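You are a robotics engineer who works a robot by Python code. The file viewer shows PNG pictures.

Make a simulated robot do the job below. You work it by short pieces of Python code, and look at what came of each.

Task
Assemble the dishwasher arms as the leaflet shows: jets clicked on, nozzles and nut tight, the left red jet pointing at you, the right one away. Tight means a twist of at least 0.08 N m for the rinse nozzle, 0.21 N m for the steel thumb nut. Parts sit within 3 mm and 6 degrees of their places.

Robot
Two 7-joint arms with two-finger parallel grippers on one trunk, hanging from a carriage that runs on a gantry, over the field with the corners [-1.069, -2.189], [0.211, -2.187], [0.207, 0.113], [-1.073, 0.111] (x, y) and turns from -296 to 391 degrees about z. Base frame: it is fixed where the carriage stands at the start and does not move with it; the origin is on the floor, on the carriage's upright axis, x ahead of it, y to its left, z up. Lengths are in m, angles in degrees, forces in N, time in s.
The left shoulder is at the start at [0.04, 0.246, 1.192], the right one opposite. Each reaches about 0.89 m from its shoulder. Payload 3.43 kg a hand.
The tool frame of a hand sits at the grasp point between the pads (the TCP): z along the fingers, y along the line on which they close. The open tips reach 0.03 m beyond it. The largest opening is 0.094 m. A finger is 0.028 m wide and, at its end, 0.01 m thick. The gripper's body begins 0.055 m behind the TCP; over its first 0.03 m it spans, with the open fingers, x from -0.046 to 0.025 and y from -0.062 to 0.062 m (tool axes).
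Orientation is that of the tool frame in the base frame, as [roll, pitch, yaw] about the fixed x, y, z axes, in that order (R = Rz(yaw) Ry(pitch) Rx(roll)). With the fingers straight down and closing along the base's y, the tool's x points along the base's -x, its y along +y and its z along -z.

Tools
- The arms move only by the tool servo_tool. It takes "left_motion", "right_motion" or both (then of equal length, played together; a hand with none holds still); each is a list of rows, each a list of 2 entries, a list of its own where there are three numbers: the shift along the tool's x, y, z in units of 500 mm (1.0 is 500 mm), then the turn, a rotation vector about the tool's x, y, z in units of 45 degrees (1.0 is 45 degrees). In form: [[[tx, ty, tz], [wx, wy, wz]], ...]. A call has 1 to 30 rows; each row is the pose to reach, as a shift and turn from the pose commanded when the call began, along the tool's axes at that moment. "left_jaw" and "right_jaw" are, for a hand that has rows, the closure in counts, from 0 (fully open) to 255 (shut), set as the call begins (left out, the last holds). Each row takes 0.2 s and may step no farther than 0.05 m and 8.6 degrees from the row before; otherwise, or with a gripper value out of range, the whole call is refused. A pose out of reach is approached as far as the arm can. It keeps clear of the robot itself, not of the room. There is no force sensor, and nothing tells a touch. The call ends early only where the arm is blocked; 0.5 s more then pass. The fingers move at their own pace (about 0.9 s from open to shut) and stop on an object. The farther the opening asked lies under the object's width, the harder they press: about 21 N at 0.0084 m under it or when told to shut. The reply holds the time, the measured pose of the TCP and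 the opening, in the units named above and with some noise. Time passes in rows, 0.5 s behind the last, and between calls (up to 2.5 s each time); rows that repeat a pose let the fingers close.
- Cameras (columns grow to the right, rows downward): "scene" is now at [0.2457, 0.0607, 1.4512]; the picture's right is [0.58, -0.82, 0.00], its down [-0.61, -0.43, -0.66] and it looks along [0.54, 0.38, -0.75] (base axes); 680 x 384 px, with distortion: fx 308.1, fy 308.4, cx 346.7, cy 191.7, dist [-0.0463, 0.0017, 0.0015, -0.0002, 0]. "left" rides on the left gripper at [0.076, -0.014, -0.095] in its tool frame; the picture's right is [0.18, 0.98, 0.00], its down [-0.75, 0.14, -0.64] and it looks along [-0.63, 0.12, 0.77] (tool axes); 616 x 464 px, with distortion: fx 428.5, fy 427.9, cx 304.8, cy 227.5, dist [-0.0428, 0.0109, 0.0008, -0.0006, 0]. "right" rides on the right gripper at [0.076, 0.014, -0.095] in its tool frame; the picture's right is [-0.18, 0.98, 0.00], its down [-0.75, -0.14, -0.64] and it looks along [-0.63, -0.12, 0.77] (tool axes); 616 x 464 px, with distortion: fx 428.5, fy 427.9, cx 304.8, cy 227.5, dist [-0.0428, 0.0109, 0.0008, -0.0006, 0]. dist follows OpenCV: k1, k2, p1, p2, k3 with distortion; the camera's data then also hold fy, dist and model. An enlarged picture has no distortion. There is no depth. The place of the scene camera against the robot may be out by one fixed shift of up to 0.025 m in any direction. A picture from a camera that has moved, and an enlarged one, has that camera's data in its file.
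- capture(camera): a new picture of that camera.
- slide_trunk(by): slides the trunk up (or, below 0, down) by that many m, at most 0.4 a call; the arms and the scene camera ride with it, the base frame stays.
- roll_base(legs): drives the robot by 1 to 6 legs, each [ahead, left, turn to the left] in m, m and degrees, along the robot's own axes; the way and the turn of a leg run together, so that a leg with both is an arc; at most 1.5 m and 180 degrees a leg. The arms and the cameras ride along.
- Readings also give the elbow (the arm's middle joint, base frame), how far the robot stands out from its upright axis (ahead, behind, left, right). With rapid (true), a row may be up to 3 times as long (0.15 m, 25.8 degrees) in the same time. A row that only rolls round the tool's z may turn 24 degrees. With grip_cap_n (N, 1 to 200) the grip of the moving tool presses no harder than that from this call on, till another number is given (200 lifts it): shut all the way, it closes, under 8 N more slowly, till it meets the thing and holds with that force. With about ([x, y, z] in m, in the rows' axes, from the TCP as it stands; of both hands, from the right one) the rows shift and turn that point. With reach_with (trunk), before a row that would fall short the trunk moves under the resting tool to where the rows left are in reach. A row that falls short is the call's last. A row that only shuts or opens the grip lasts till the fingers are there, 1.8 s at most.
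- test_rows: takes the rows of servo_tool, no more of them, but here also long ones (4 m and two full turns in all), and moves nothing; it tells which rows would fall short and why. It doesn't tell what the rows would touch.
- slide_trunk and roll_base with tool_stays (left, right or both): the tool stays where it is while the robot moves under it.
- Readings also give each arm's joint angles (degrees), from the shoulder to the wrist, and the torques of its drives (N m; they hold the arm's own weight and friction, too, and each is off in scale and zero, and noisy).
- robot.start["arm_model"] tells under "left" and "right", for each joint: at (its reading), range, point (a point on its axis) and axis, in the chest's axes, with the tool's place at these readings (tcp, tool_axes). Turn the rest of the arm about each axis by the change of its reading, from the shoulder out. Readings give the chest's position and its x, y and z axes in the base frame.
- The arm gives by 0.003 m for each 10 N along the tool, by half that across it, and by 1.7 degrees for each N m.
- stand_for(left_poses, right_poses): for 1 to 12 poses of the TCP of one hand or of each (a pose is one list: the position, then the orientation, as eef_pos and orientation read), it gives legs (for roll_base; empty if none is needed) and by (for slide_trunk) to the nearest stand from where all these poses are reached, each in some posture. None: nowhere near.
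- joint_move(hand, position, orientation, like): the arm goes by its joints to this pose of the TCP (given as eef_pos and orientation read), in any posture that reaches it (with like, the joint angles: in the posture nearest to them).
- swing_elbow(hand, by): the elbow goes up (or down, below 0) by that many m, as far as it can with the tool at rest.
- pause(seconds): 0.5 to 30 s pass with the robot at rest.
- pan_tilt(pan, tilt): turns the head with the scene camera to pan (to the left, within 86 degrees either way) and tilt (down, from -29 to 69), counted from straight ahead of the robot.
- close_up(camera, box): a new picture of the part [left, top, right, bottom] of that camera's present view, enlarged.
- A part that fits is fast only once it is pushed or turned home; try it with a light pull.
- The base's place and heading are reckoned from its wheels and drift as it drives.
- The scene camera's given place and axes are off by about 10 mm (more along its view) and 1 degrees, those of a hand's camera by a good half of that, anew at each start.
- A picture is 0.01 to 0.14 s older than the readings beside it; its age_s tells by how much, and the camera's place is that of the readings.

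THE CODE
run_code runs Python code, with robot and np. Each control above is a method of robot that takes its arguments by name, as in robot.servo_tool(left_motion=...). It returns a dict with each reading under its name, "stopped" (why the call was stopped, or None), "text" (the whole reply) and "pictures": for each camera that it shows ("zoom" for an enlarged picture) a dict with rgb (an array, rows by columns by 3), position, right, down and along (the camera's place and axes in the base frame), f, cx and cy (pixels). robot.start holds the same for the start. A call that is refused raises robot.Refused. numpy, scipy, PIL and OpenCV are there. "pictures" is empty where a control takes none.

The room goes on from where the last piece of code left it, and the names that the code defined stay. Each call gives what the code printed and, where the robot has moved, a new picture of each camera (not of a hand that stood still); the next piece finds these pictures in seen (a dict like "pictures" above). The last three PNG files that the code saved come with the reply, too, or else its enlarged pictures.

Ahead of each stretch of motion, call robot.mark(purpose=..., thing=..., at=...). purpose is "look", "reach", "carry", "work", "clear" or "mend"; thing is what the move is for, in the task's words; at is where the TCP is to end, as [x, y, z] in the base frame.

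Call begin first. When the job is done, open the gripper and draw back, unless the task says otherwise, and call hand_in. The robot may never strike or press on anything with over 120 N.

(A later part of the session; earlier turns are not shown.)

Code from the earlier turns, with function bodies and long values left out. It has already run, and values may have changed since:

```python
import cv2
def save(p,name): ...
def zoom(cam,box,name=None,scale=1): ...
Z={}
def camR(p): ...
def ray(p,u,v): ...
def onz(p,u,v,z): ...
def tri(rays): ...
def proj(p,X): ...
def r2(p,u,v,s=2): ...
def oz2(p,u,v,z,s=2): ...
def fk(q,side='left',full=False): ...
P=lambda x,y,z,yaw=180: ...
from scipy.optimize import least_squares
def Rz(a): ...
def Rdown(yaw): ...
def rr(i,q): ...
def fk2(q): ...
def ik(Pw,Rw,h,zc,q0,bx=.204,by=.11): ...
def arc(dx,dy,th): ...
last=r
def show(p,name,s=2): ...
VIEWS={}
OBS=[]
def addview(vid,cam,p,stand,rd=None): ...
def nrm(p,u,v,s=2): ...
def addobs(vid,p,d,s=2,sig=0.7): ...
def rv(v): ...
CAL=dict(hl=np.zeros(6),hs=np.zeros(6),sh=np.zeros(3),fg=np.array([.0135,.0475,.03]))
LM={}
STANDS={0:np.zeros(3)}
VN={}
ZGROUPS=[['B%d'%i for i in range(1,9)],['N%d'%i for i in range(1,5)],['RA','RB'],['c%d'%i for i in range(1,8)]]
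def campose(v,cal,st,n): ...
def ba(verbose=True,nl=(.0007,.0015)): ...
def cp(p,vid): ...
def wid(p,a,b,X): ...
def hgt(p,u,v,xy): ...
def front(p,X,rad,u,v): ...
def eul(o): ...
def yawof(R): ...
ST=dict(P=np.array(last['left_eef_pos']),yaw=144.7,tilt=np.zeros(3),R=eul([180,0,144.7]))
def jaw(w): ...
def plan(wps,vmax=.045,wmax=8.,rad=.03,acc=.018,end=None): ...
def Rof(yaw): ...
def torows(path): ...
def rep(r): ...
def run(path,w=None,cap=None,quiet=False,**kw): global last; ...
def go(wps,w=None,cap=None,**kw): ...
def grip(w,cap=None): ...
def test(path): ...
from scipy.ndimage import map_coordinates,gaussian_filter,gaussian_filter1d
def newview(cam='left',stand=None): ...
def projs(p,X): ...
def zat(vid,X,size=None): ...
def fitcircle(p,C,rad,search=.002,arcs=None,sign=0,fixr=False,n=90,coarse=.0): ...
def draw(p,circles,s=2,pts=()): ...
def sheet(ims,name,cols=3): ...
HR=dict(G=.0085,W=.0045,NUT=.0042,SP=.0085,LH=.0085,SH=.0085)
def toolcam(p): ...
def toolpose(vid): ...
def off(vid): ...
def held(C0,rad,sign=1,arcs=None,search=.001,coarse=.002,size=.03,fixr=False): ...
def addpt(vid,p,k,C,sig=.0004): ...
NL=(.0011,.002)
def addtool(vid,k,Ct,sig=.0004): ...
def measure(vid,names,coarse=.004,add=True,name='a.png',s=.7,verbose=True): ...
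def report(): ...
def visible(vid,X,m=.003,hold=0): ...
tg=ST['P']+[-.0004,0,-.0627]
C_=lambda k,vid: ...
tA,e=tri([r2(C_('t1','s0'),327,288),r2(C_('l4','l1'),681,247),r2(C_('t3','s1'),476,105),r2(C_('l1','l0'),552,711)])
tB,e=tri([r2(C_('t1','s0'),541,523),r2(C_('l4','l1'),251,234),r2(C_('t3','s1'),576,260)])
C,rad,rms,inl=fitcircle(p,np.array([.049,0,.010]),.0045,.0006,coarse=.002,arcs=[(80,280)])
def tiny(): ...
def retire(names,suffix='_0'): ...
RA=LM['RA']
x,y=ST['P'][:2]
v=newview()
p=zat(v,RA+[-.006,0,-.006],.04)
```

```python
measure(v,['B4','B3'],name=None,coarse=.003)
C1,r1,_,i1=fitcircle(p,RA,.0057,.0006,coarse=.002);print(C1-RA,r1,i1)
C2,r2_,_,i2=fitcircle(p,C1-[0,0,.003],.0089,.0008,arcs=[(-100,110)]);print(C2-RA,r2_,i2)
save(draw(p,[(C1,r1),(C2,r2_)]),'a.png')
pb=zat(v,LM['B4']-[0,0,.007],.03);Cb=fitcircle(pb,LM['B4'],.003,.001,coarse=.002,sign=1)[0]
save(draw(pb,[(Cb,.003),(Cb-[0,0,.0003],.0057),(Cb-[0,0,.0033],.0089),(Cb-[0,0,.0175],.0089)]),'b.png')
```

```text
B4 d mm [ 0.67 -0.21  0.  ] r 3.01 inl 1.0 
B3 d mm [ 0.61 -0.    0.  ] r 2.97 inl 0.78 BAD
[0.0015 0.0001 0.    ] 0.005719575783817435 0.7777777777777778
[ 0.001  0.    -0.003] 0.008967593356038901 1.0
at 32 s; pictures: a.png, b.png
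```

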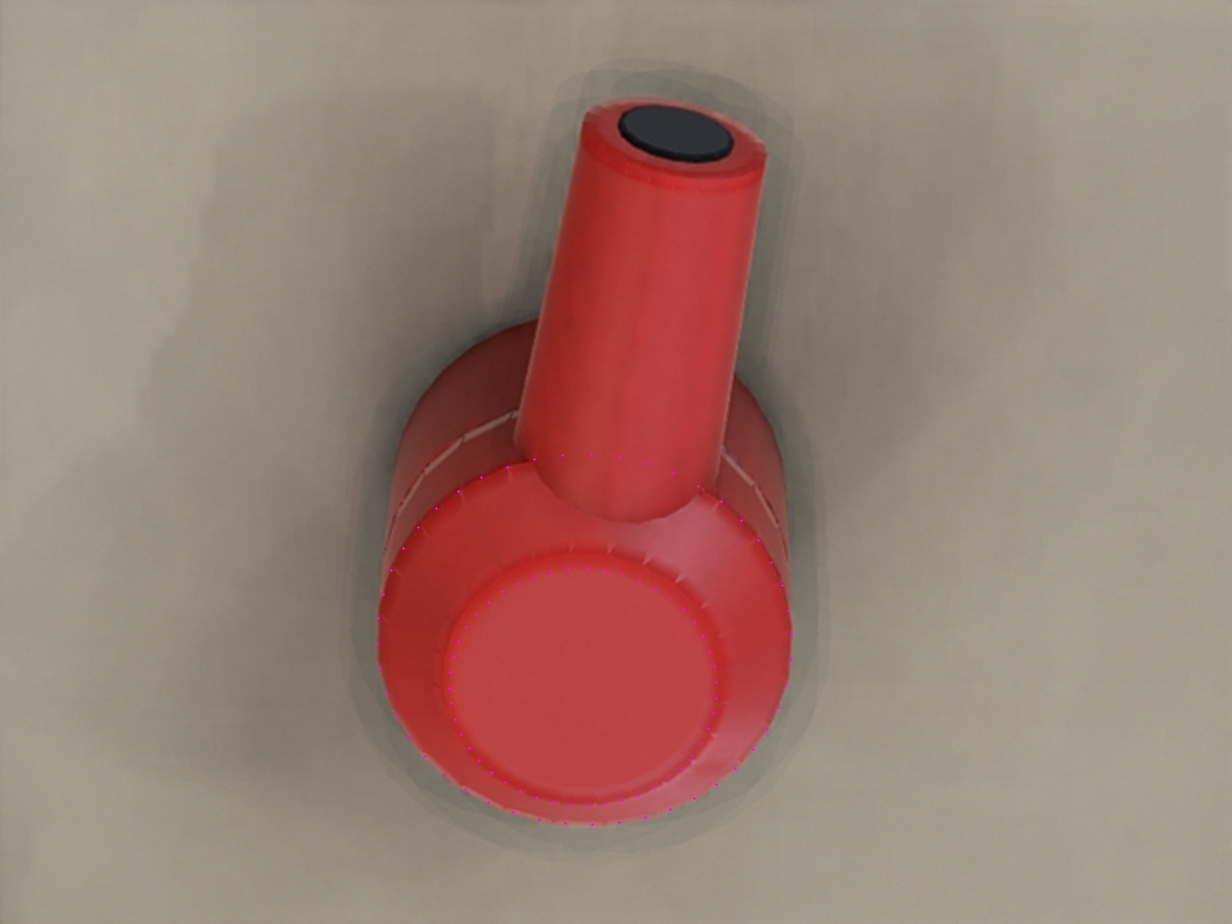

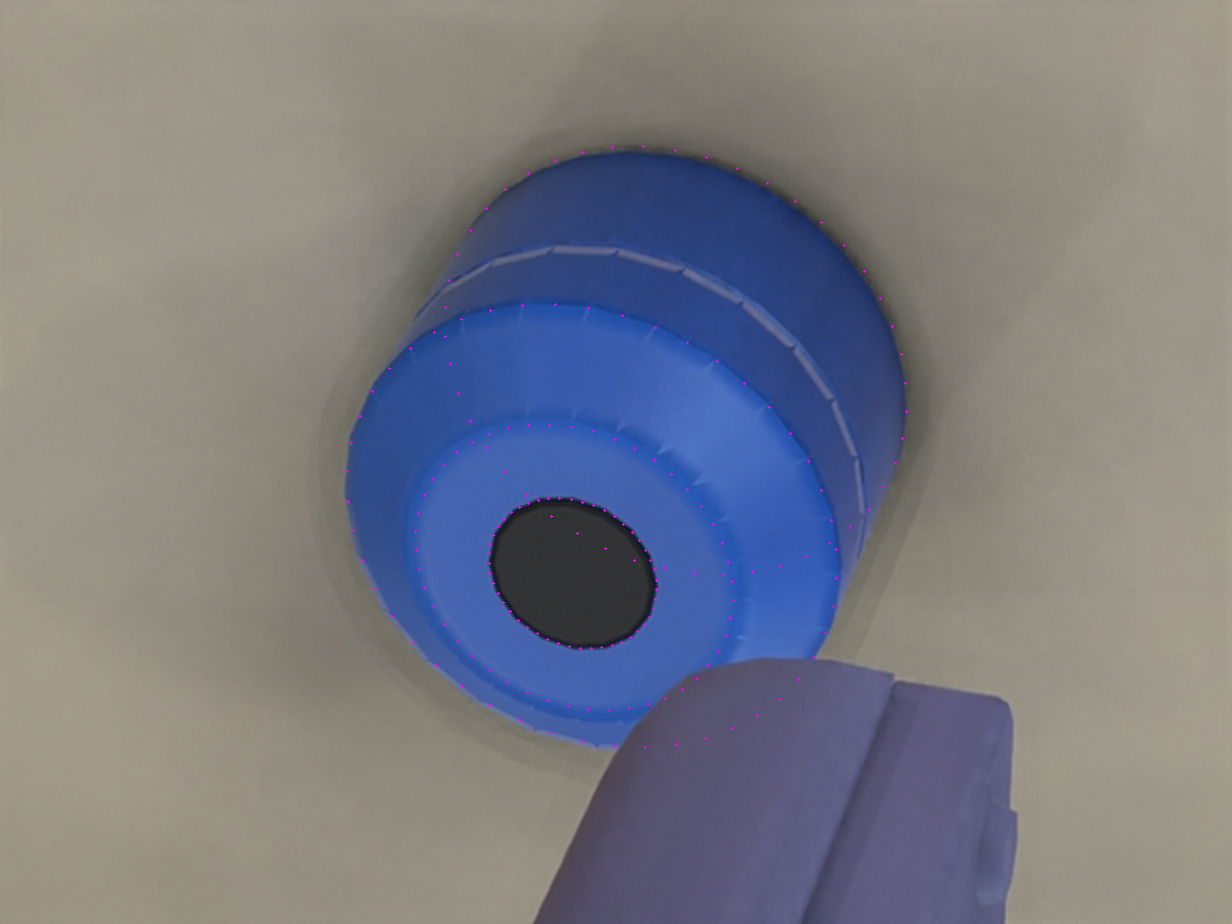

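```python
addpt(v,p,'RA',C2+[0,0,.003],.0005)
addpt(v,zat(v,LM['B3']),'B3',LM['B3']+[.00061,0,0],.0008)
sd=ba(nl=NL);o=off(v);RA=LM['RA'];print(RA,LM['B4']);report()
tg=np.array([RA[0],RA[1],RA[2]-.012+.03])-o
r=go([(tg,183.4)],w=.030,vmax=.02,acc=.008)
def jetfit(p,C0,arcs,coarse=.002):
    return fitcircle(p,C0,.009,.0006,arcs=arcs,coarse=coarse)
C,r_,p=held(np.array([0,0,.021]),.009,sign=0,arcs=[(60,300)],search=.0006,size=.035)
save(draw(p,[(C,r_)],1),'a.png')
```

```text
rms 0.3892252724096705 hl [ 0.0032 -0.0056 -0.0127 -0.0097 -0.0005  0.0002] sd [0.0003 0.0004 0.001  0.0015 0.0016 0.0014] 
hs [ 0.0021  0.0039  0.0078 -0.0074 -0.0134  0.0079] [ 0.002  -0.0004 -0.0088] fg [0.0137 0.0481 0.03  ] stands {0: array([-0.0007,  0.    , -0.001 ])} cam in tool [ 0.0888 -0.0132 -0.1011]
finger res [ 0.0818  0.1519  0.0118 -0.4645 -0.3004 -0.0614 -0.1948  0.6859 -0.5055  0.1555 -0.5448 -0.203 ]
tip off mm [-3.85  0.28  0.99] deg [0.25 0.04 0.04]
[0.8333 0.3508 0.8604] [0.8368 0.2979 0.8605]
l2 [0.7908 0.1519 0.939 ] cam [-0.6 -0.3  0.9] eef [-0.1  0.2  1. ] cmd [0.8 0.2 1. ]
l3 [0.7926 0.153  0.8787] cam [ 0.5  0.3 -1.2] eef [1.  1.6 0.6] cmd [ 1.  -1.2 -0.1]
l4 [0.7285 0.628  1.0354] cam [ 0.5 -1.   0.3] eef [0.7 0.2 0.1] cmd [ 0.5 -0.  -0.4]
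l5 [0.7298 0.6422 0.9828] cam [-0.9  0.9 -0.6] eef [ 0.1 -0.2  1.9] cmd [ 0.7  1.1 -0.6]
l6 [0.9491 0.3636 0.9451] cam [-0.6  0.7 -0.6] eef [0.3 0.9 0.6] cmd [ 1.9  1.4 -0.1]
l7 [0.9514 0.3679 0.8771] cam [-0.  -0.2  0.2] eef [ 1.3 -0.5  0.7] cmd [ 1.4 -0.4 -0.5]
l8 [0.7287 0.6404 1.0368] cam [ 0.7  0.1 -0.2] eef [ 0.7 -0.7 -0.8] cmd [ 1.3 -0.4 -1.8]
l9 [0.8291 0.3509 0.926 ] cam [ 0.4 -0.1  0.4] eef [-0.  -0.1  0.7] cmd [ 3.8 -0.1 -1. ]
t 33.8 cmd [0.8371 0.3506 0.8774] 183.4 err mm [-0.2 -1.   0.1] deg [ 0.3 -0.1  0.2] gap 0.0298 q [-29.2, 109.8, 2.8, 99.8, -60.0, 12.3, 147.6] tq [11.91, 13.98, 7.48, -1.36, -0.19, 0.01, 0.0] zc 1.1902 
held [ 0.723   1.0917 21.    ] r 9.067 inl 0.9444444444444444
at 34 s; pictures: scene, left, a.png
```

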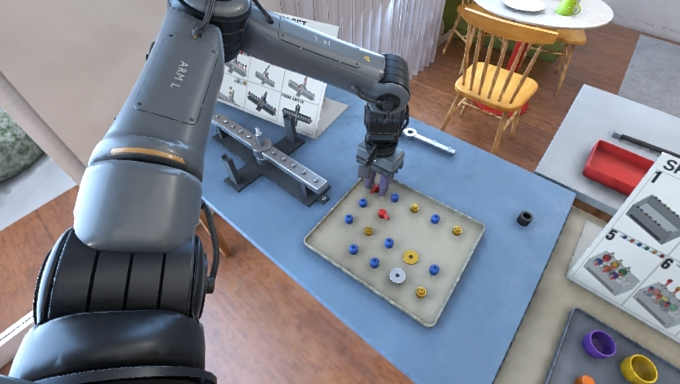

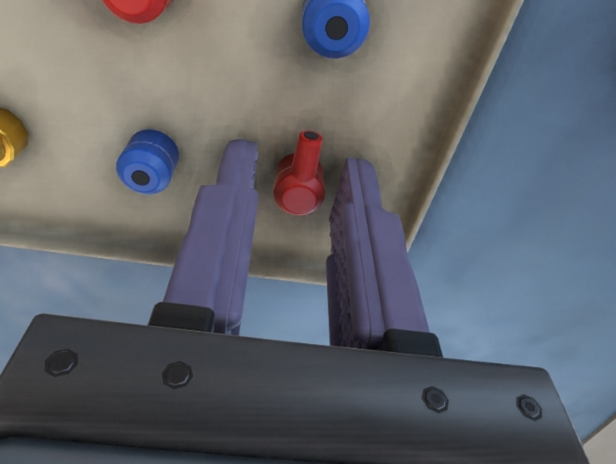

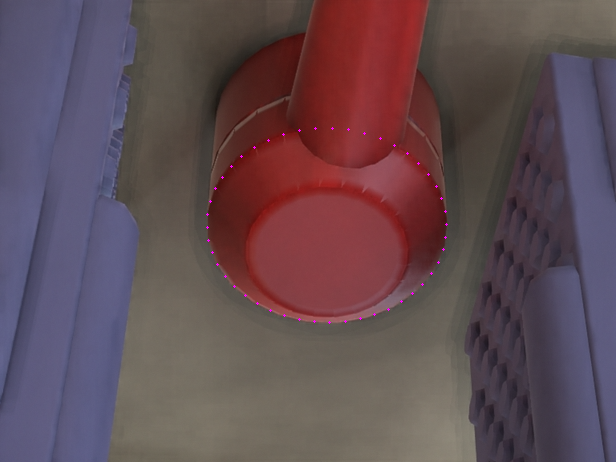

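```python
def localize(vid,sp=.0015,sr=.002):
    ob=[o_ for o_ in OBS if o_[0]==vid and o_[1] in LM];V=VIEWS[vid]
    L=np.array([LM[o_[1]] for o_ in ob]);U=np.array([o_[2] for o_ in ob]);S=np.array([o_[3] for o_ in ob])
    def f(n):
        P_,R_=campose(V,CAL,STANDS,n);c=(L-P_)@R_
        return np.r_[((c[:,:2]/c[:,2:]-U)/np.hypot(S,.00008/c[:,2])[:,None]).ravel(),n[:3]/sp,n[3:]/sr]
    s=least_squares(f,np.zeros(6),x_scale=.001,loss='soft_l1',f_scale=2);VN[vid]=s.x
    Cv=np.linalg.inv(s.jac.T@s.jac)
    print('loc',vid,[o_[1] for o_ in ob],'res',np.round(np.abs(s.fun[:-6]).reshape(-1,2).max(1),1),'n mm',np.round(s.x[:3]*1000,1),'deg',np.round(np.degrees(s.x[3:]),2),'sd',np.round(np.sqrt(np.diag(Cv))[:3]*1000,2))
def intool(vid,X):
    Tt,Rt_=toolpose(vid);return Rt_.T@(np.array(X)-Tt)
v=newview();measure(v,['B3','B4'],name=None,verbose=False);addtool(v,'RA',C-[0,0,.003],.0005);localize(v)
zt_=intool(v,LM['RA']);print('top in tool',zt_)
r=run([(ST['P']+[0,.0009,0],183.4)]*3,w=0)
Cj,r_,p=held(np.array([0,0,zt_[2]+.003]),.009,sign=0,arcs=[(60,300)],search=.0006,size=.035)
p=toolcam(zoom('left',[225,115,375,228]))
save(draw(p,[(Cj,r_)],pts=[Cj+[.0218,0,.0024]]),'a.png')
```

```text
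loc l10 ['B3', 'B4', 'RA'] res [0.2 0.5 0.3] n mm [ 0.1  0.8 -1. ] deg [ 0.04  0.02 -0.03] sd [0.23 0.26 0.28]
top in tool [0.0018 0.001  0.0165]
t 35.2 cmd [0.8371 0.3515 0.8774] 183.4 err mm [-1.2  0.3  1.8] deg [ 0.3 -0.1  0.2] gap 0.0171 q [-28.9, 109.6, 2.5, 99.7, -60.2, 12.2, 147.3] tq [11.57, 14.67, 7.35, -1.83, -0.14, 0.12, -0.07] zc 1.1902 
held [ 1.9144 -0.2051 19.5044] r 8.965 inl 0.7111111111111111
at 35 s; pictures: scene, left, a.png
```

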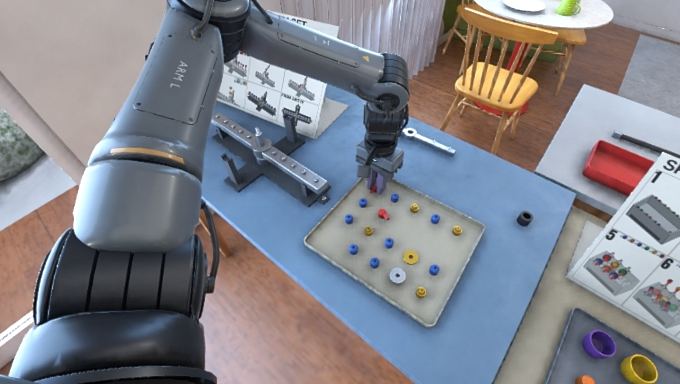

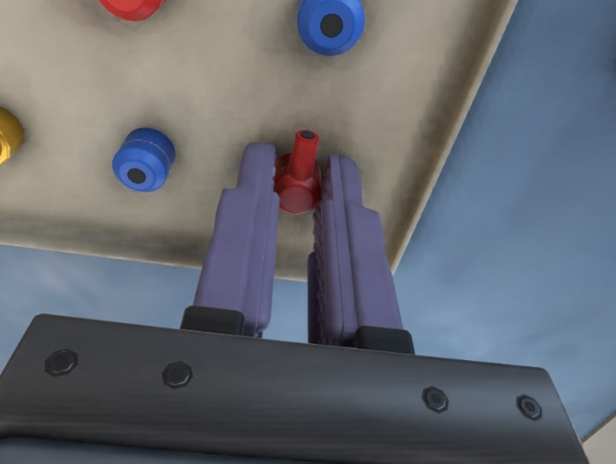

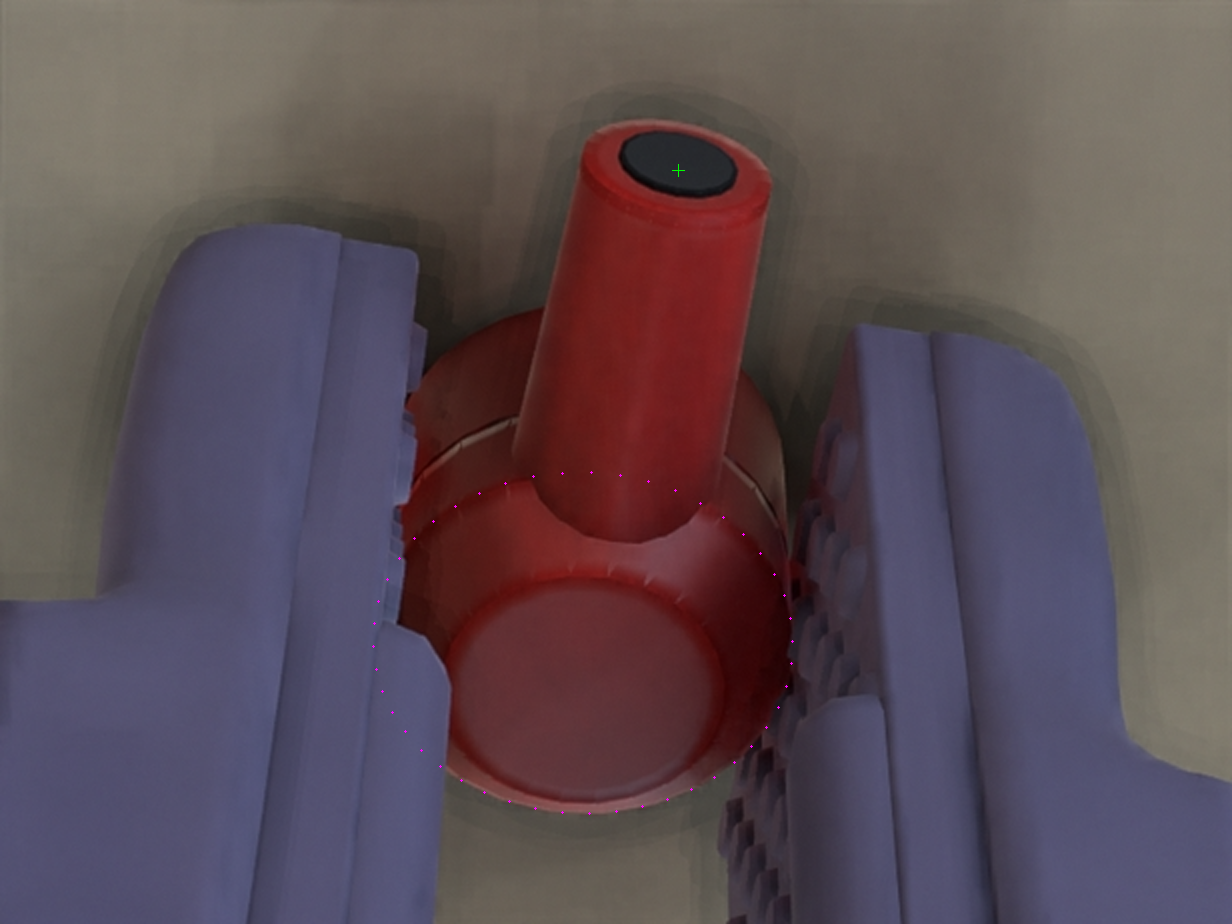

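```python
def revedges(p,C,model):
    """model: circles (r,dz,part) part 'all'|'front'|'back'; and ('side',r,z0,z1)"""
    e=p['position'][:2]-C[:2];a0=np.arctan2(e[1],e[0]);X=[];N=[]
    for m_ in model:
        if m_[0]=='side':
            for s_ in(1,-1):
                a=a0+s_*np.arccos(min(1,m_[1]/np.linalg.norm(e)));n=np.array([np.cos(a),np.sin(a),0])
                for z in np.linspace(m_[2],m_[3],10): X.append(n*m_[1]+[0,0,z]);N.append(n)
        else:
            r_,dz,part=m_
            th={'all':np.linspace(0,2*np.pi,48,endpoint=False),'front':np.linspace(-1.35,1.35,22),'back':np.pi+np.linspace(-1.45,1.45,24)}[part]+a0
            for a in th: n=np.array([np.cos(a),np.sin(a),0]);X.append(n*r_+[0,0,dz]);N.append(n)
    return np.array(X),np.array(N)
def fitrev(p,C,model,coarse=.003,mask=None):
    img=gaussian_filter(p['rgb'].astype(float),(1,1,0));C=np.array(C,float);X,N=revedges(p,C,model)
    if mask is not None: k=np.array([mask(C+x) for x in X]);X=X[k];N=N[k]
    def samp(Y):
        u=projs(p,Y.reshape(-1,3));return np.stack([map_coordinates(img[...,c],[u[:,1],u[:,0]],order=1,mode='nearest') for c in range(3)],1).reshape(Y.shape)
    for span,step,dl in((coarse,.0002,.00025),(.0003,.00004,.00012)):
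        g=np.arange(-span,span+1e-9,step);O=np.array([[a,b,0] for a in g for b in g])
        d=samp(C+O[:,None]+X+N*dl)-samp(C+O[:,None]+X-N*dl);sc=np.sqrt(np.linalg.norm(d,axis=2)).mean(1)
        C=C+O[sc.argmax()]
        if span==coarse: q=sc.max()/np.median(sc)
    return C,q,X
def drawpts(p,P_,s=1):
    im=cv2.resize(p['rgb'].astype(np.uint8),None,fx=s,fy=s,interpolation=cv2.INTER_CUBIC)
    for a in (projs(p,P_)+.5)*s-.5: cv2.circle(im,(int(round(a[0])),int(round(a[1]))),1,(255,0,255),-1)
    return im
PIN=[(.003,0,'all'),(.0045,-.0015,'all'),('side',.0045,-.002,-.0075),(.0045,-.008,'front')]
PD={'P1':.05,'P2':.085,'P3':.12,'P4':.155,'P5':.195,'Q1':-.05,'Q2':-.085,'Q3':-.12,'Q4':-.155,'Q5':-.195}
for k,d in PD.items(): LM[k]=np.array([LM['ST'][0]-d*.002,LM['ST'][1]+d,.9046])
def pins(vid,names,coarse=.003,add=True,name='a.png',model=None,s=.6):
    ims=[];out={}
    for k in names:
        p=zat(vid,LM[k]-[0,0,.004],.022)
        if p is None: continue
        C,q,X=fitrev(p,LM[k],model or PIN,coarse);print(k,'d mm',np.round((C-LM[k])*1000,2),'q',round(q,2));ims.append(drawpts(p,C+X,s));out[k]=C
        if add: addpt(vid,p,k,C,.0005)
    if name and ims: sheet(ims,name,4)
    return out
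retire(['RA'])
robot.mark(purpose='carry',thing='red jet onto the left end pin',at=[.731,.839,.93])
x,y=ST['P'][:2];P5=LM['P5']
hx,hy=P5[0]+.0019+.001,P5[1]
r=go([((x,y,.97),183.4),((.75,.56,1.025),181),((hx,hy,1.02),180.1),((hx,hy,.953),180.1)],rad=[.05,.06,.04])
v=newview();pins(v,['P4','P3','P2'])
```

```text
t 39.0 cmd [0.7325 0.8389 0.953 ] 180.1 err mm [-1.4  1.1  2. ] deg [-0.1 -0.1 -0. ] gap 0.0171 q [20.4, 107.3, -86.3, 40.4, -48.9, 57.6, 82.5] tq [-1.03, 24.32, 1.06, -7.58, -0.05, -0.01, -0.01] zc 1.1924 
P4 d mm [ 0.42 -1.06  0.  ] q 1.69
P3 d mm [ 0.86 -1.86  0.  ] q 2.12
P2 d mm [ 0.86 -2.14  0.  ] q 2.06
at 39 s; pictures: scene, left, a.png
```

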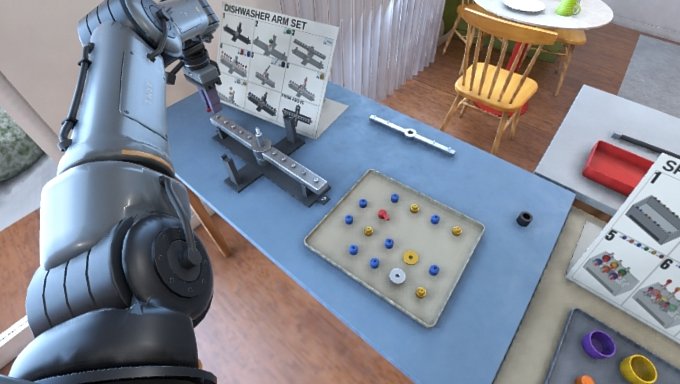

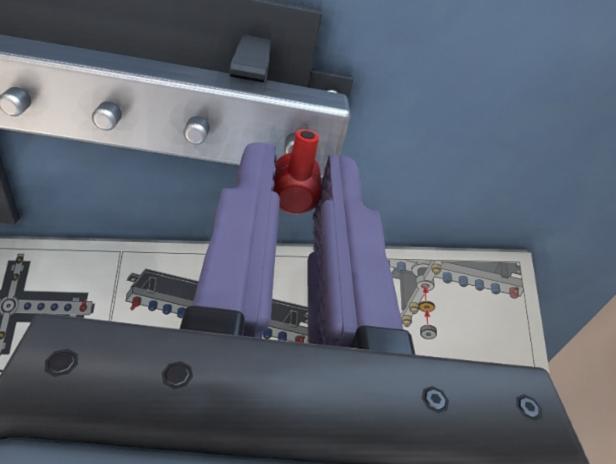

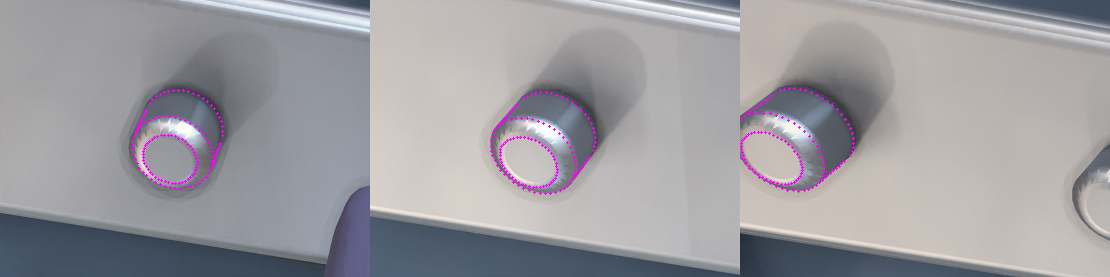

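```python
from scipy.optimize import minimize
def score(p,img,C,model,dl=.0001):
    X,N=revedges(p,C,model)
    def samp(Y):
        u=projs(p,Y);return np.stack([map_coordinates(img[...,c],[u[:,1],u[:,0]],order=1,mode='nearest') for c in range(3)],1)
    return np.sqrt(np.linalg.norm(samp(C+X+N*dl)-samp(C+X-N*dl),axis=1)).mean()
ps=[zat(v,LM[k]-[0,0,.004],.022) for k in['P4','P3']];imgs=[gaussian_filter(p['rgb'].astype(float),(1.5,1.5,0)) for p in ps]
mk=lambda x:[(x[0],0,'all'),(x[1],-x[2],'all'),('side',x[1],-x[2]-.0005,-x[3]+.0005),(x[1],-x[3],'front')]
best=None
for ch in(.0012,.0016,.002):
  for H in(.007,.008):
    f=lambda x:-sum(score(p,im,LM[k]+[x[4+2*i]/1000,x[5+2*i]/1000,0],mk(x[:4]/1000)) for i,(p,im,k) in enumerate(zip(ps,imgs,['P4','P3'])))
    s=minimize(f,[3,4.55,ch*1000,H*1000,.8,-1.4,.86,-1.86],method='Powell',bounds=[(2.5,3.5),(4.3,4.8),(1,2.5),(6,9),(.3,1.3),(-2,-1),(.3,1.3),(-2.4,-1.4)])
    print(s.x,s.fun)
    if best is None or s.fun<best.fun: best=s
x=best.x
sheet([drawpts(p,LM[k]+[x[4+2*i]/1000,x[5+2*i]/1000,0]+revedges(p,LM[k],mk(x[:4]/1000))[0],2)[200:750,350:900] for i,(p,k) in enumerate(zip(ps,['P4','P3']))],'a.png')
```

```text
[ 3.053   4.6542  1.8226  7.7029  0.8949 -1.4345  0.8741 -1.8972] -10.218853093957787
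[ 3.0547  4.655   1.817   7.6982  0.8923 -1.4335  0.8719 -1.894 ] -10.218248370620616
[ 3.0529  4.6546  1.82    7.701   0.894  -1.4341  0.8741 -1.896 ] -10.218665543454343
[ 3.0525  4.6544  1.8226  7.7038  0.8945 -1.4347  0.8748 -1.8972] -10.218798264768168
[ 3.0553  4.6566  1.8235  7.7847  0.8852 -1.4428  0.8683 -1.8999] -10.223062266959788
[ 3.0552  4.6565  1.8234  7.7847  0.8853 -1.4428  0.8682 -1.9   ] -10.223054273506346
at 39 s; pictures: a.png
```

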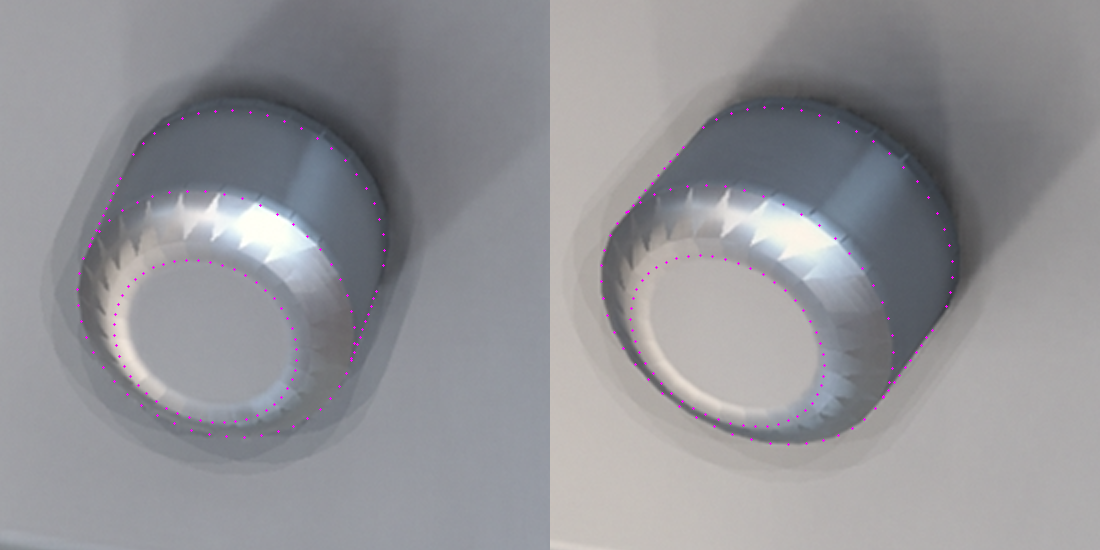

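```python
PIN=[(.003,0,'all'),(.0046,-.0018,'all'),('side',.0046,-.0023,-.0078),(.0046,-.0084,'front')]
OBS[:]=[o_ for o_ in OBS if o_[0]!=v]
out=pins(v,['P4','P3','P2'],name=None)
localize(v,sp=.002)
print('P5 in tool',intool(v,LM['P5'])*1000,'cmd off',end=' ');o=off(v)
Cj2,r_,p=held(np.array([0,0,Cj[2]]),.009,sign=0,arcs=[(60,300)],search=.0006,size=.035)
p=zat(v,LM['P5'],.05);X,_=revedges(p,LM['P5'],PIN);save(drawpts(p,LM['P5']+X,2),'a.png')
ps=zoom('scene',[190,85,303,149],'b.png',2)
```

```text
P4 d mm [ 0.82 -1.5   0.  ] q 1.66
P3 d mm [ 0.86 -1.9   0.  ] q 2.18
P2 d mm [ 0.74 -2.18  0.  ] q 2.16
loc l11 ['P4', 'P3', 'P2'] res [0.2 0.4 0.4] n mm [ 0.   1.2 -1.5] deg [0.   0.01 0.03] sd [0.39 0.34 0.43]
P5 in tool [ 0.9301 -1.0559 48.8561] cmd off tip off mm [-1.98  1.1   0.45] deg [-0.13 -0.03  0.06]
held [ 2.0031 -0.1845 19.5044] r 8.917 inl 0.5888888888888889
at 39 s; pictures: a.png, b.png
```

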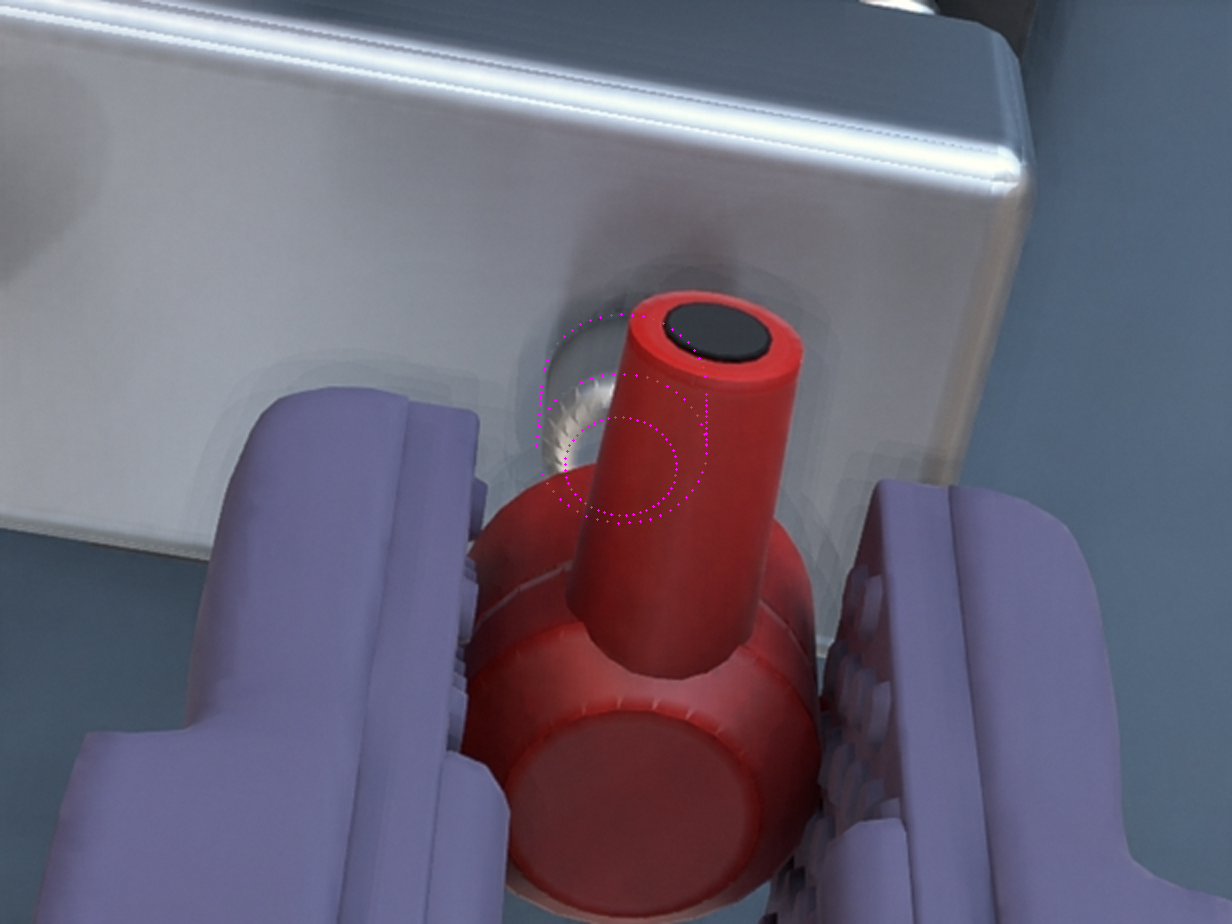

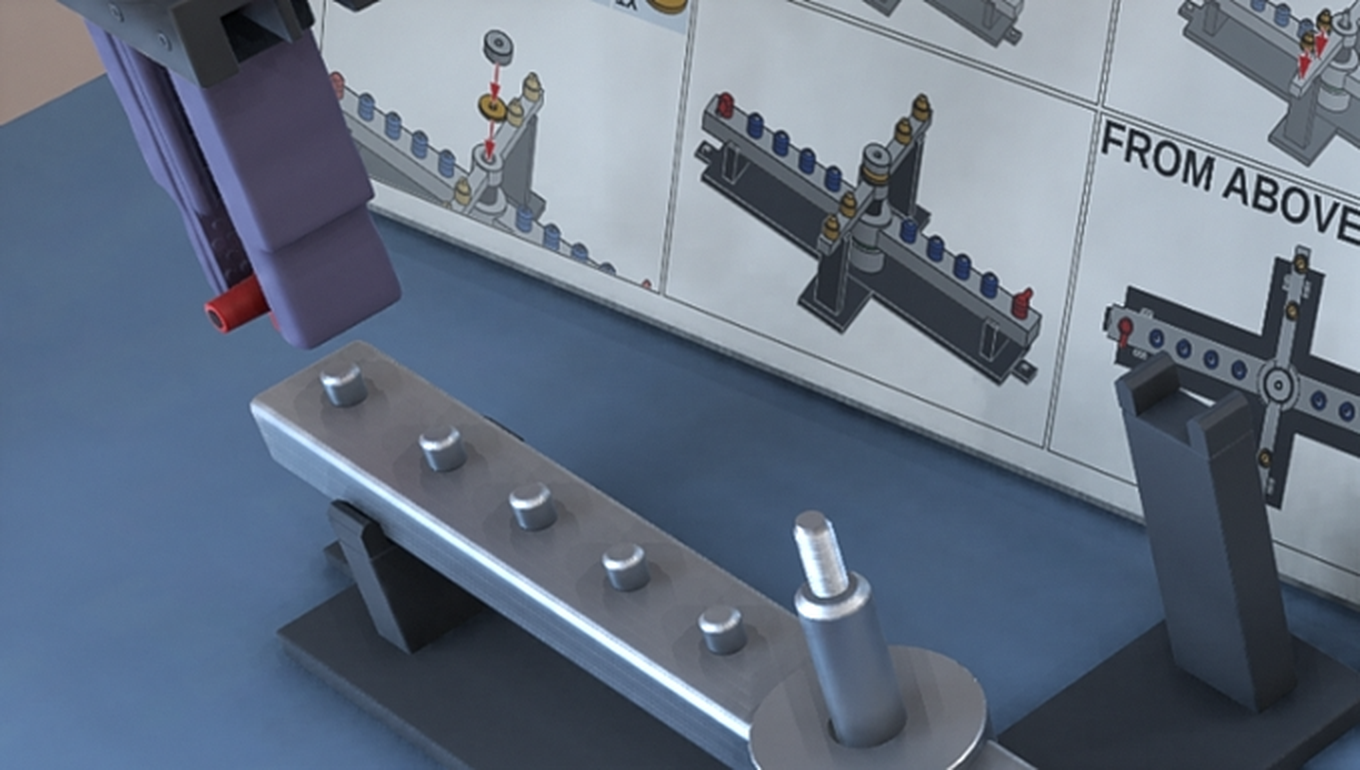

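```python
def fz(r,r0):
    """force of the world on the hand, from the change of the drive torques"""
    q=r['left_joint angles'];P_,R_,pts,axs=fk(q,full=True);J=np.cross(axs,P_-pts)
    dt=np.array(r['left_joint torques'])-np.array(r0['left_joint torques']);w=1/np.array([.5,.5,.4,.4,.1,.1,.1])
    Rb=np.array(r['chest axes']).T if False else Rz(r['robot x, y, heading'][2])
    F=np.linalg.lstsq(np.r_[J*w[:,None],np.eye(3)*.05],np.r_[-dt*w,0,0,0],rcond=None)[0];return Rb@F
r0=last
tg=ST['P']+[.001,-.0007,0]
robot.mark(purpose='work',thing='red jet onto the left end pin',at=[float(tg[0]),float(tg[1]),float(tg[2]-.028)])
r=go([(tg+[0,0,-.008],180.1),(tg+[0,0,-.0238],180.1)],rad=.005,vmax=.007,acc=.004,end=.003);print('F',fz(r,r0))
v=newview();pins(v,['P4','P3'],name=None);localize(v,sp=.002);print('P5 in tool',intool(v,LM['P5'])*1000)
Cj2,r_,p=held(np.array([0,0,Cj[2]]),.009,sign=0,arcs=[(60,300)],search=.0006,size=.045)
save(draw(p,[(Cj2,r_)],1),'a.png')
```

```text
t 40.3 cmd [0.7335 0.8382 0.9292] 180.1 err mm [-0.6  1.2  2.6] deg [ 0.2  0.1 -0. ] gap 0.0171 q [23.5, 105.2, -88.5, 39.9, -48.3, 55.5, 83.1] tq [-0.57, 21.45, 1.59, -6.09, 0.13, 0.2, -0.01] zc 1.1924 
F [-1.1355  1.014   4.1101]
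P4 d mm [ 0.9  -0.38  0.  ] q 1.76
P3 d mm [ 0.74 -0.5   0.  ] q 2.25
loc l12 ['P4', 'P3'] res [0.5 0.5] n mm [-0.5  0.3 -0.5] deg [-0.02  0.01  0.03] sd [0.45 0.34 0.56]
P5 in tool [ 2.1429  0.2188 26.0253]
held [ 2.0881 -0.2104 19.5044] r 8.93 inl 0.5333333333333333
at 40 s; pictures: scene, left, a.png
```

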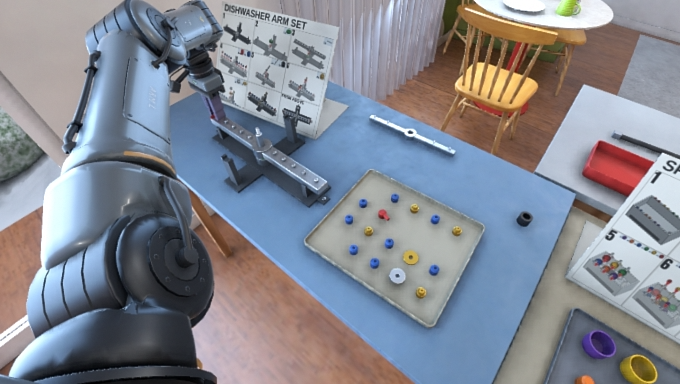

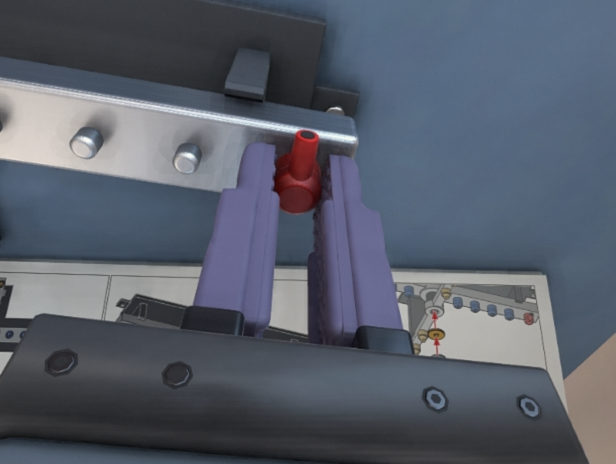

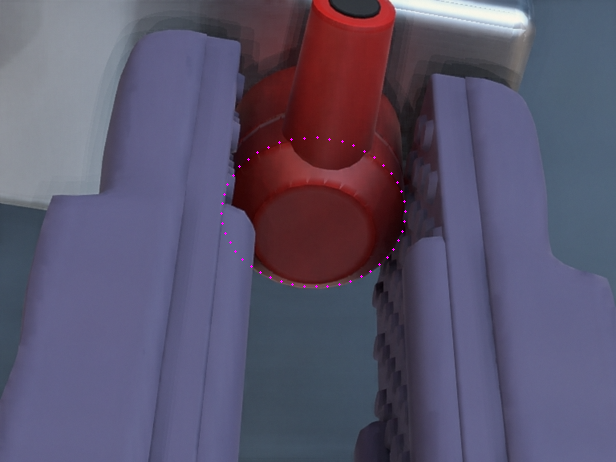

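```python
tg=ST['P'].copy()
r=run([(tg+[0,0,-.002],180.1),(tg+[0,0,-.004],180.1),(tg+[0,0,-.0055],180.1)]);print('F',fz(r,r0))
v=newview();pins(v,['P4','P3'],name=None);localize(v,sp=.002);print('P5 in tool',intool(v,LM['P5'])*1000)
Cj2,r_,p=held(np.array([0,0,Cj[2]]),.009,sign=0,arcs=[(60,300)],search=.0006,size=.045)
save(draw(p,[(Cj2,r_)],1),'a.png')
```

```text
t 41.0 cmd [0.7335 0.8382 0.9237] 180.1 err mm [-0.7  1.3  8. ] deg [-0.1 -0.2  0.1] gap 0.0171 q [24.2, 105.2, -89.1, 39.9, -48.3, 55.6, 83.0] tq [-0.68, 14.69, 0.23, -4.73, 0.55, -0.79, -0.05] zc 1.1924 
F [-2.7558 -4.6314 17.6022]
P4 d mm [ 3.3  -0.46  0.  ] q 1.54
P3 d mm [ 3.3  -1.18  0.  ] q 1.77
loc l13 ['P4', 'P3'] res [0.1 0.1] n mm [-1.5 -0.1 -2.5] deg [ 0.01  0.02 -0.  ] sd [0.45 0.34 0.57]
P5 in tool [ 2.0282 -0.0445 25.8781]
held [ 2.1077 -0.2096 19.5044] r 8.933 inl 0.5555555555555556
at 41 s; pictures: scene, a.png
```

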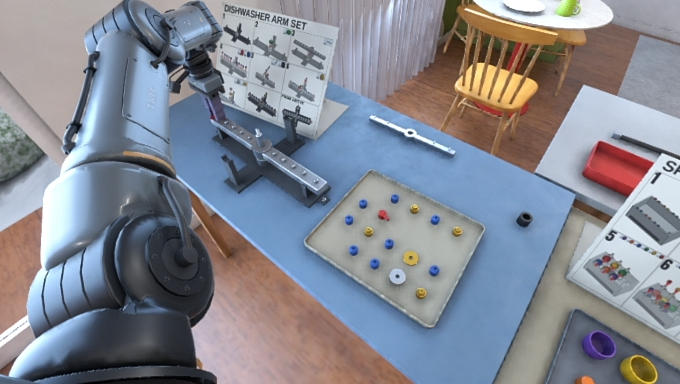

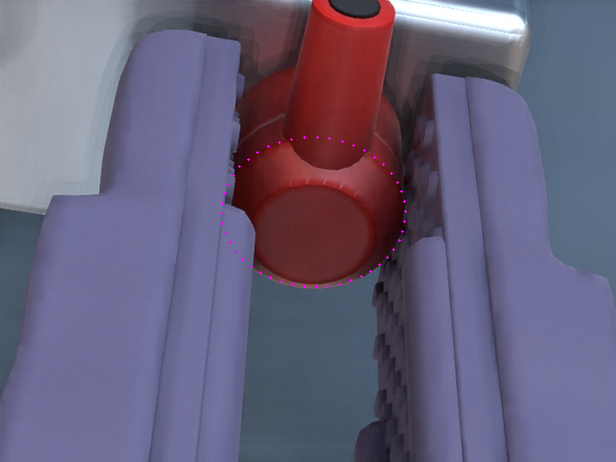

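```python
pa=toolcam(zoom('left',[170,20,390,185]))
r=run([(tg+[0,0,-.002],180.1),(tg+[0,0,.0015],180.1),(tg+[0,0,.0035],180.1)]);print('F',fz(r,r0))
v=newview();pins(v,['P4','P3'],name=None,coarse=.004);localize(v,sp=.004,sr=.01);print('P5 in tool',intool(v,LM['P5'])*1000)
pb=toolcam(zoom('left',[170,20,390,185]));sheet([pa['rgb'],pb['rgb']],'a.png')
```

```text
t 42.1 cmd [0.7335 0.8382 0.9327] 180.1 err mm [-0.6 -0.4  0.3] deg [ 0.2 -0.1 -0.1] gap 0.0171 q [24.2, 105.6, -88.6, 40.5, -48.6, 55.0, 82.9] tq [-0.84, 23.89, 1.54, -7.23, -0.41, 0.61, 0.01] zc 1.1921 
F [ 1.3296  3.4558 -1.5281]
P4 d mm [ 2.86 -1.78  0.  ] q 1.88
P3 d mm [ 2.9 -2.3  0. ] q 2.31
loc l14 ['P4', 'P3'] res [0. 0.] n mm [-1.4  1.2 -1.6] deg [0.09 0.11 0.  ] sd [1.34 1.35 1.18]
P5 in tool [ 1.7507 -0.1273 25.7413]
at 42 s; pictures: scene, a.png
```

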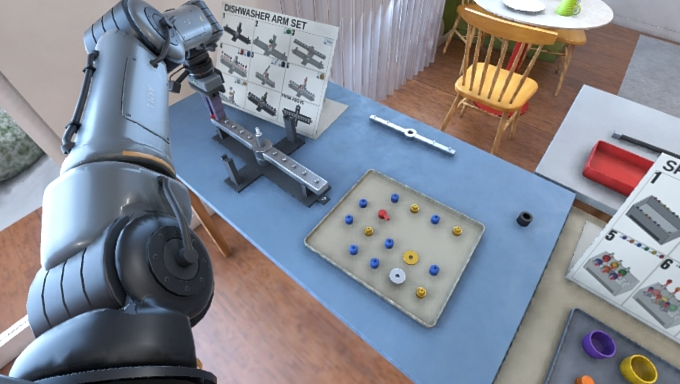

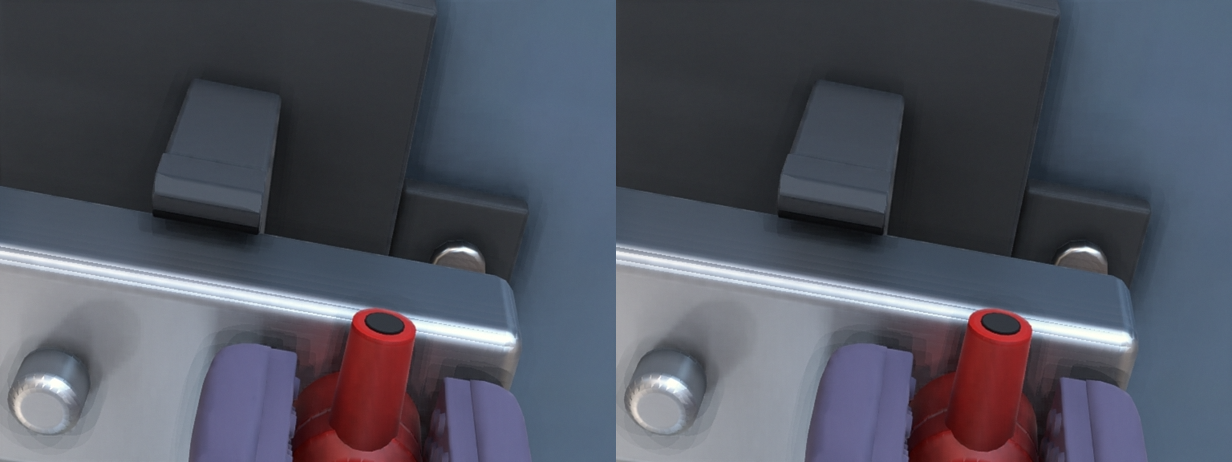

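```python
r=run([(tg+[0,0,.0065],180.1)]*2);print('F',fz(r,r0))
v=newview();pins(v,['P4','P3'],name=None,coarse=.005);localize(v,sp=.004,sr=.01);print('P5 in tool',intool(v,LM['P5'])*1000)
pb=toolcam(zoom('left',[170,20,390,185]));sheet([pa['rgb'],pb['rgb']],'a.png')
```

```text
t 42.5 cmd [0.7335 0.8382 0.9357] 180.1 err mm [-1.7  0.3  0.2] deg [ 0.2 -0.1 -0.1] gap 0.0171 q [23.4, 105.8, -88.0, 40.4, -48.8, 55.3, 82.8] tq [-1.11, 24.98, 2.17, -7.66, -0.18, 0.24, -0.06] zc 1.1922 
F [ 0.1222  1.6551 -2.1364]
P4 d mm [ 4.14 -2.86  0.  ] q 2.09
P3 d mm [ 4.06 -4.3   0.  ] q 2.51
loc l15 ['P4', 'P3'] res [0.1 0.1] n mm [-0.4  1.4 -4.8] deg [0.09 0.15 0.17] sd [1.34 1.35 1.19]
P5 in tool [ 2.0849  0.2301 25.1582]
at 43 s; pictures: scene, left, a.png
```

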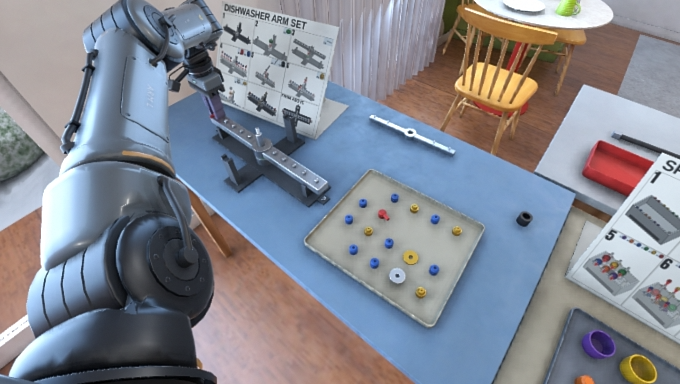

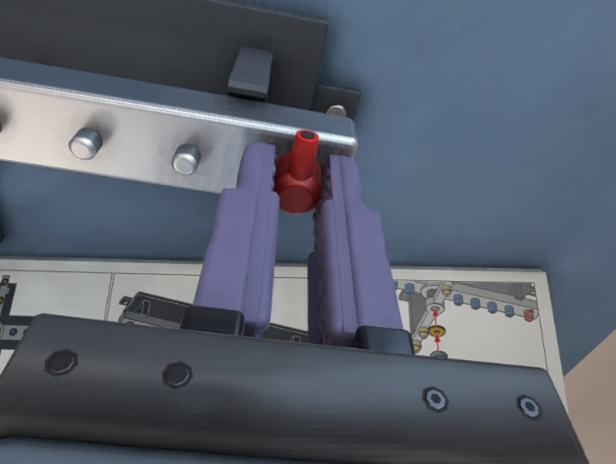

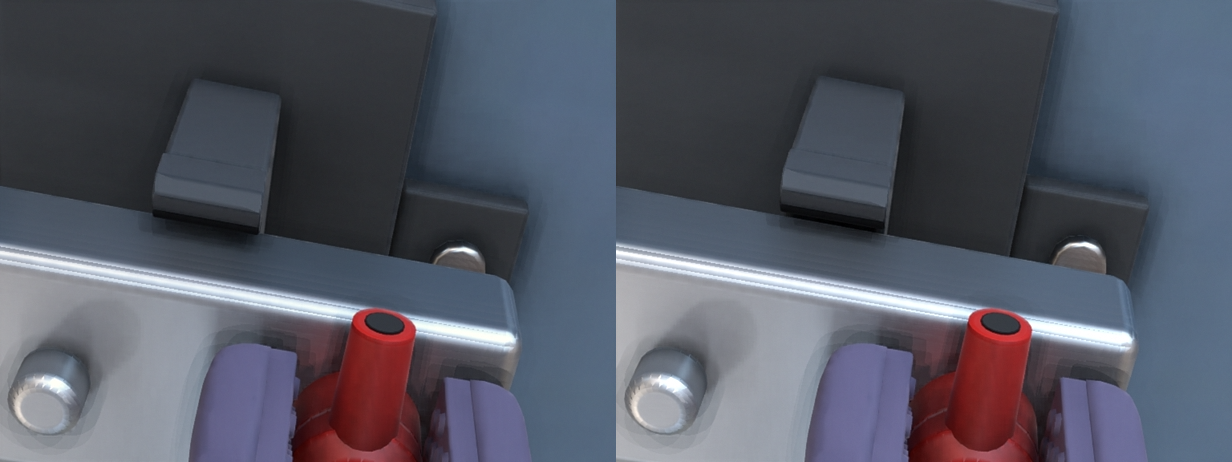

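```python
r=run([(tg+[0,0,.003],180.1),(tg+[0,0,.001],180.1)])
robot.mark(purpose='clear',thing='left red jet',at=[.7335,.838,1.0])
r=grip(.030)
RB=LM['RB']
robot.mark(purpose='reach',thing='red jet for the right end',at=[float(RB[0]),float(RB[1]),.878])
x,y=ST['P'][:2]
r=go([((x,y,1.025),180.1),((.74,.60,1.025),140),((RB[0],RB[1],.98),75.2),((RB[0],RB[1],.915),75.2)],rad=[.04,.06,.04])
v=newview();measure(v,[k for k in HR if k in LM and k[0] not in 'PQ' and visible(v,LM[k])],name=None)
p=zat(v,RB+[0,-.006,-.006],.04)
C2,r2_,_,i2=fitcircle(p,RB-[0,0,.003],.009,.0006,arcs=[(-70,220)],coarse=.003);print(C2-RB,r2_,i2)
addpt(v,p,'RB',C2+[0,0,.003],.0005);localize(v);o=off(v)
save(draw(p,[(C2,r2_)],1,pts=[C2+[-.0056,-.0213,-.0025]]),'a.png')
```

```text
t 43.9 cmd [0.7335 0.8382 0.9302] 180.1 err mm [-1.6  0.2  1.9] deg [-0.1  0.1  0.2] gap 0.0171 q [24.1, 105.4, -88.7, 40.2, -48.6, 55.3, 82.9] tq [-1.1, 21.46, 2.29, -6.48, -0.01, 0.43, -0.07] zc 1.1922 
t 45.5 cmd [0.7335 0.8382 0.9302] 180.1 err mm [-2.2  0.1  1.4] deg [-0.1  0.1  0.2] gap 0.0303 q [24.5, 105.4, -89.1, 40.3, -48.6, 55.2, 82.8] tq [-1.0, 23.36, 1.59, -7.45, -0.08, 0.21, 0.0] zc 1.1922 
t 49.7 cmd [0.7794 0.2944 0.915 ] 75.2 err mm [-2.1  1.6  2.8] deg [-0.1  0.   0.1] gap 0.0303 q [-21.2, 127.0, -9.5, 117.2, -44.5, 16.1, 58.6] tq [11.98, 11.71, 5.8, -2.66, 0.0, 0.0, -0.08] zc 1.1923 
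B1 d mm [0.74 0.63 0.  ] r 3.04 inl 1.0 
B2 d mm [0.64 0.53 0.  ] r 3.0 inl 1.0 
B3 d mm [0.6  0.51 0.  ] r 2.97 inl 1.0 
B4 d mm [0.6  0.55 0.  ] r 3.01 inl 1.0 
N1 d mm [0.49 0.51 0.  ] r 1.53 inl 1.0 
[ 0.0011  0.0006 -0.003 ] 0.008961994579817193 0.8888888888888888
loc l16 ['B1', 'B2', 'B3', 'B4', 'N1', 'RB'] res [0.5 0.1 0.3 0.3 1.4 4.1] n mm [-0.6 -0.5 -0. ] deg [-0.03  0.01 -0.  ] sd [0.25 0.29 0.22]
tip off mm [-1.94  0.03  1.31] deg [-0.08 -0.04 -0.05]
at 50 s; pictures: scene, left, a.png
```

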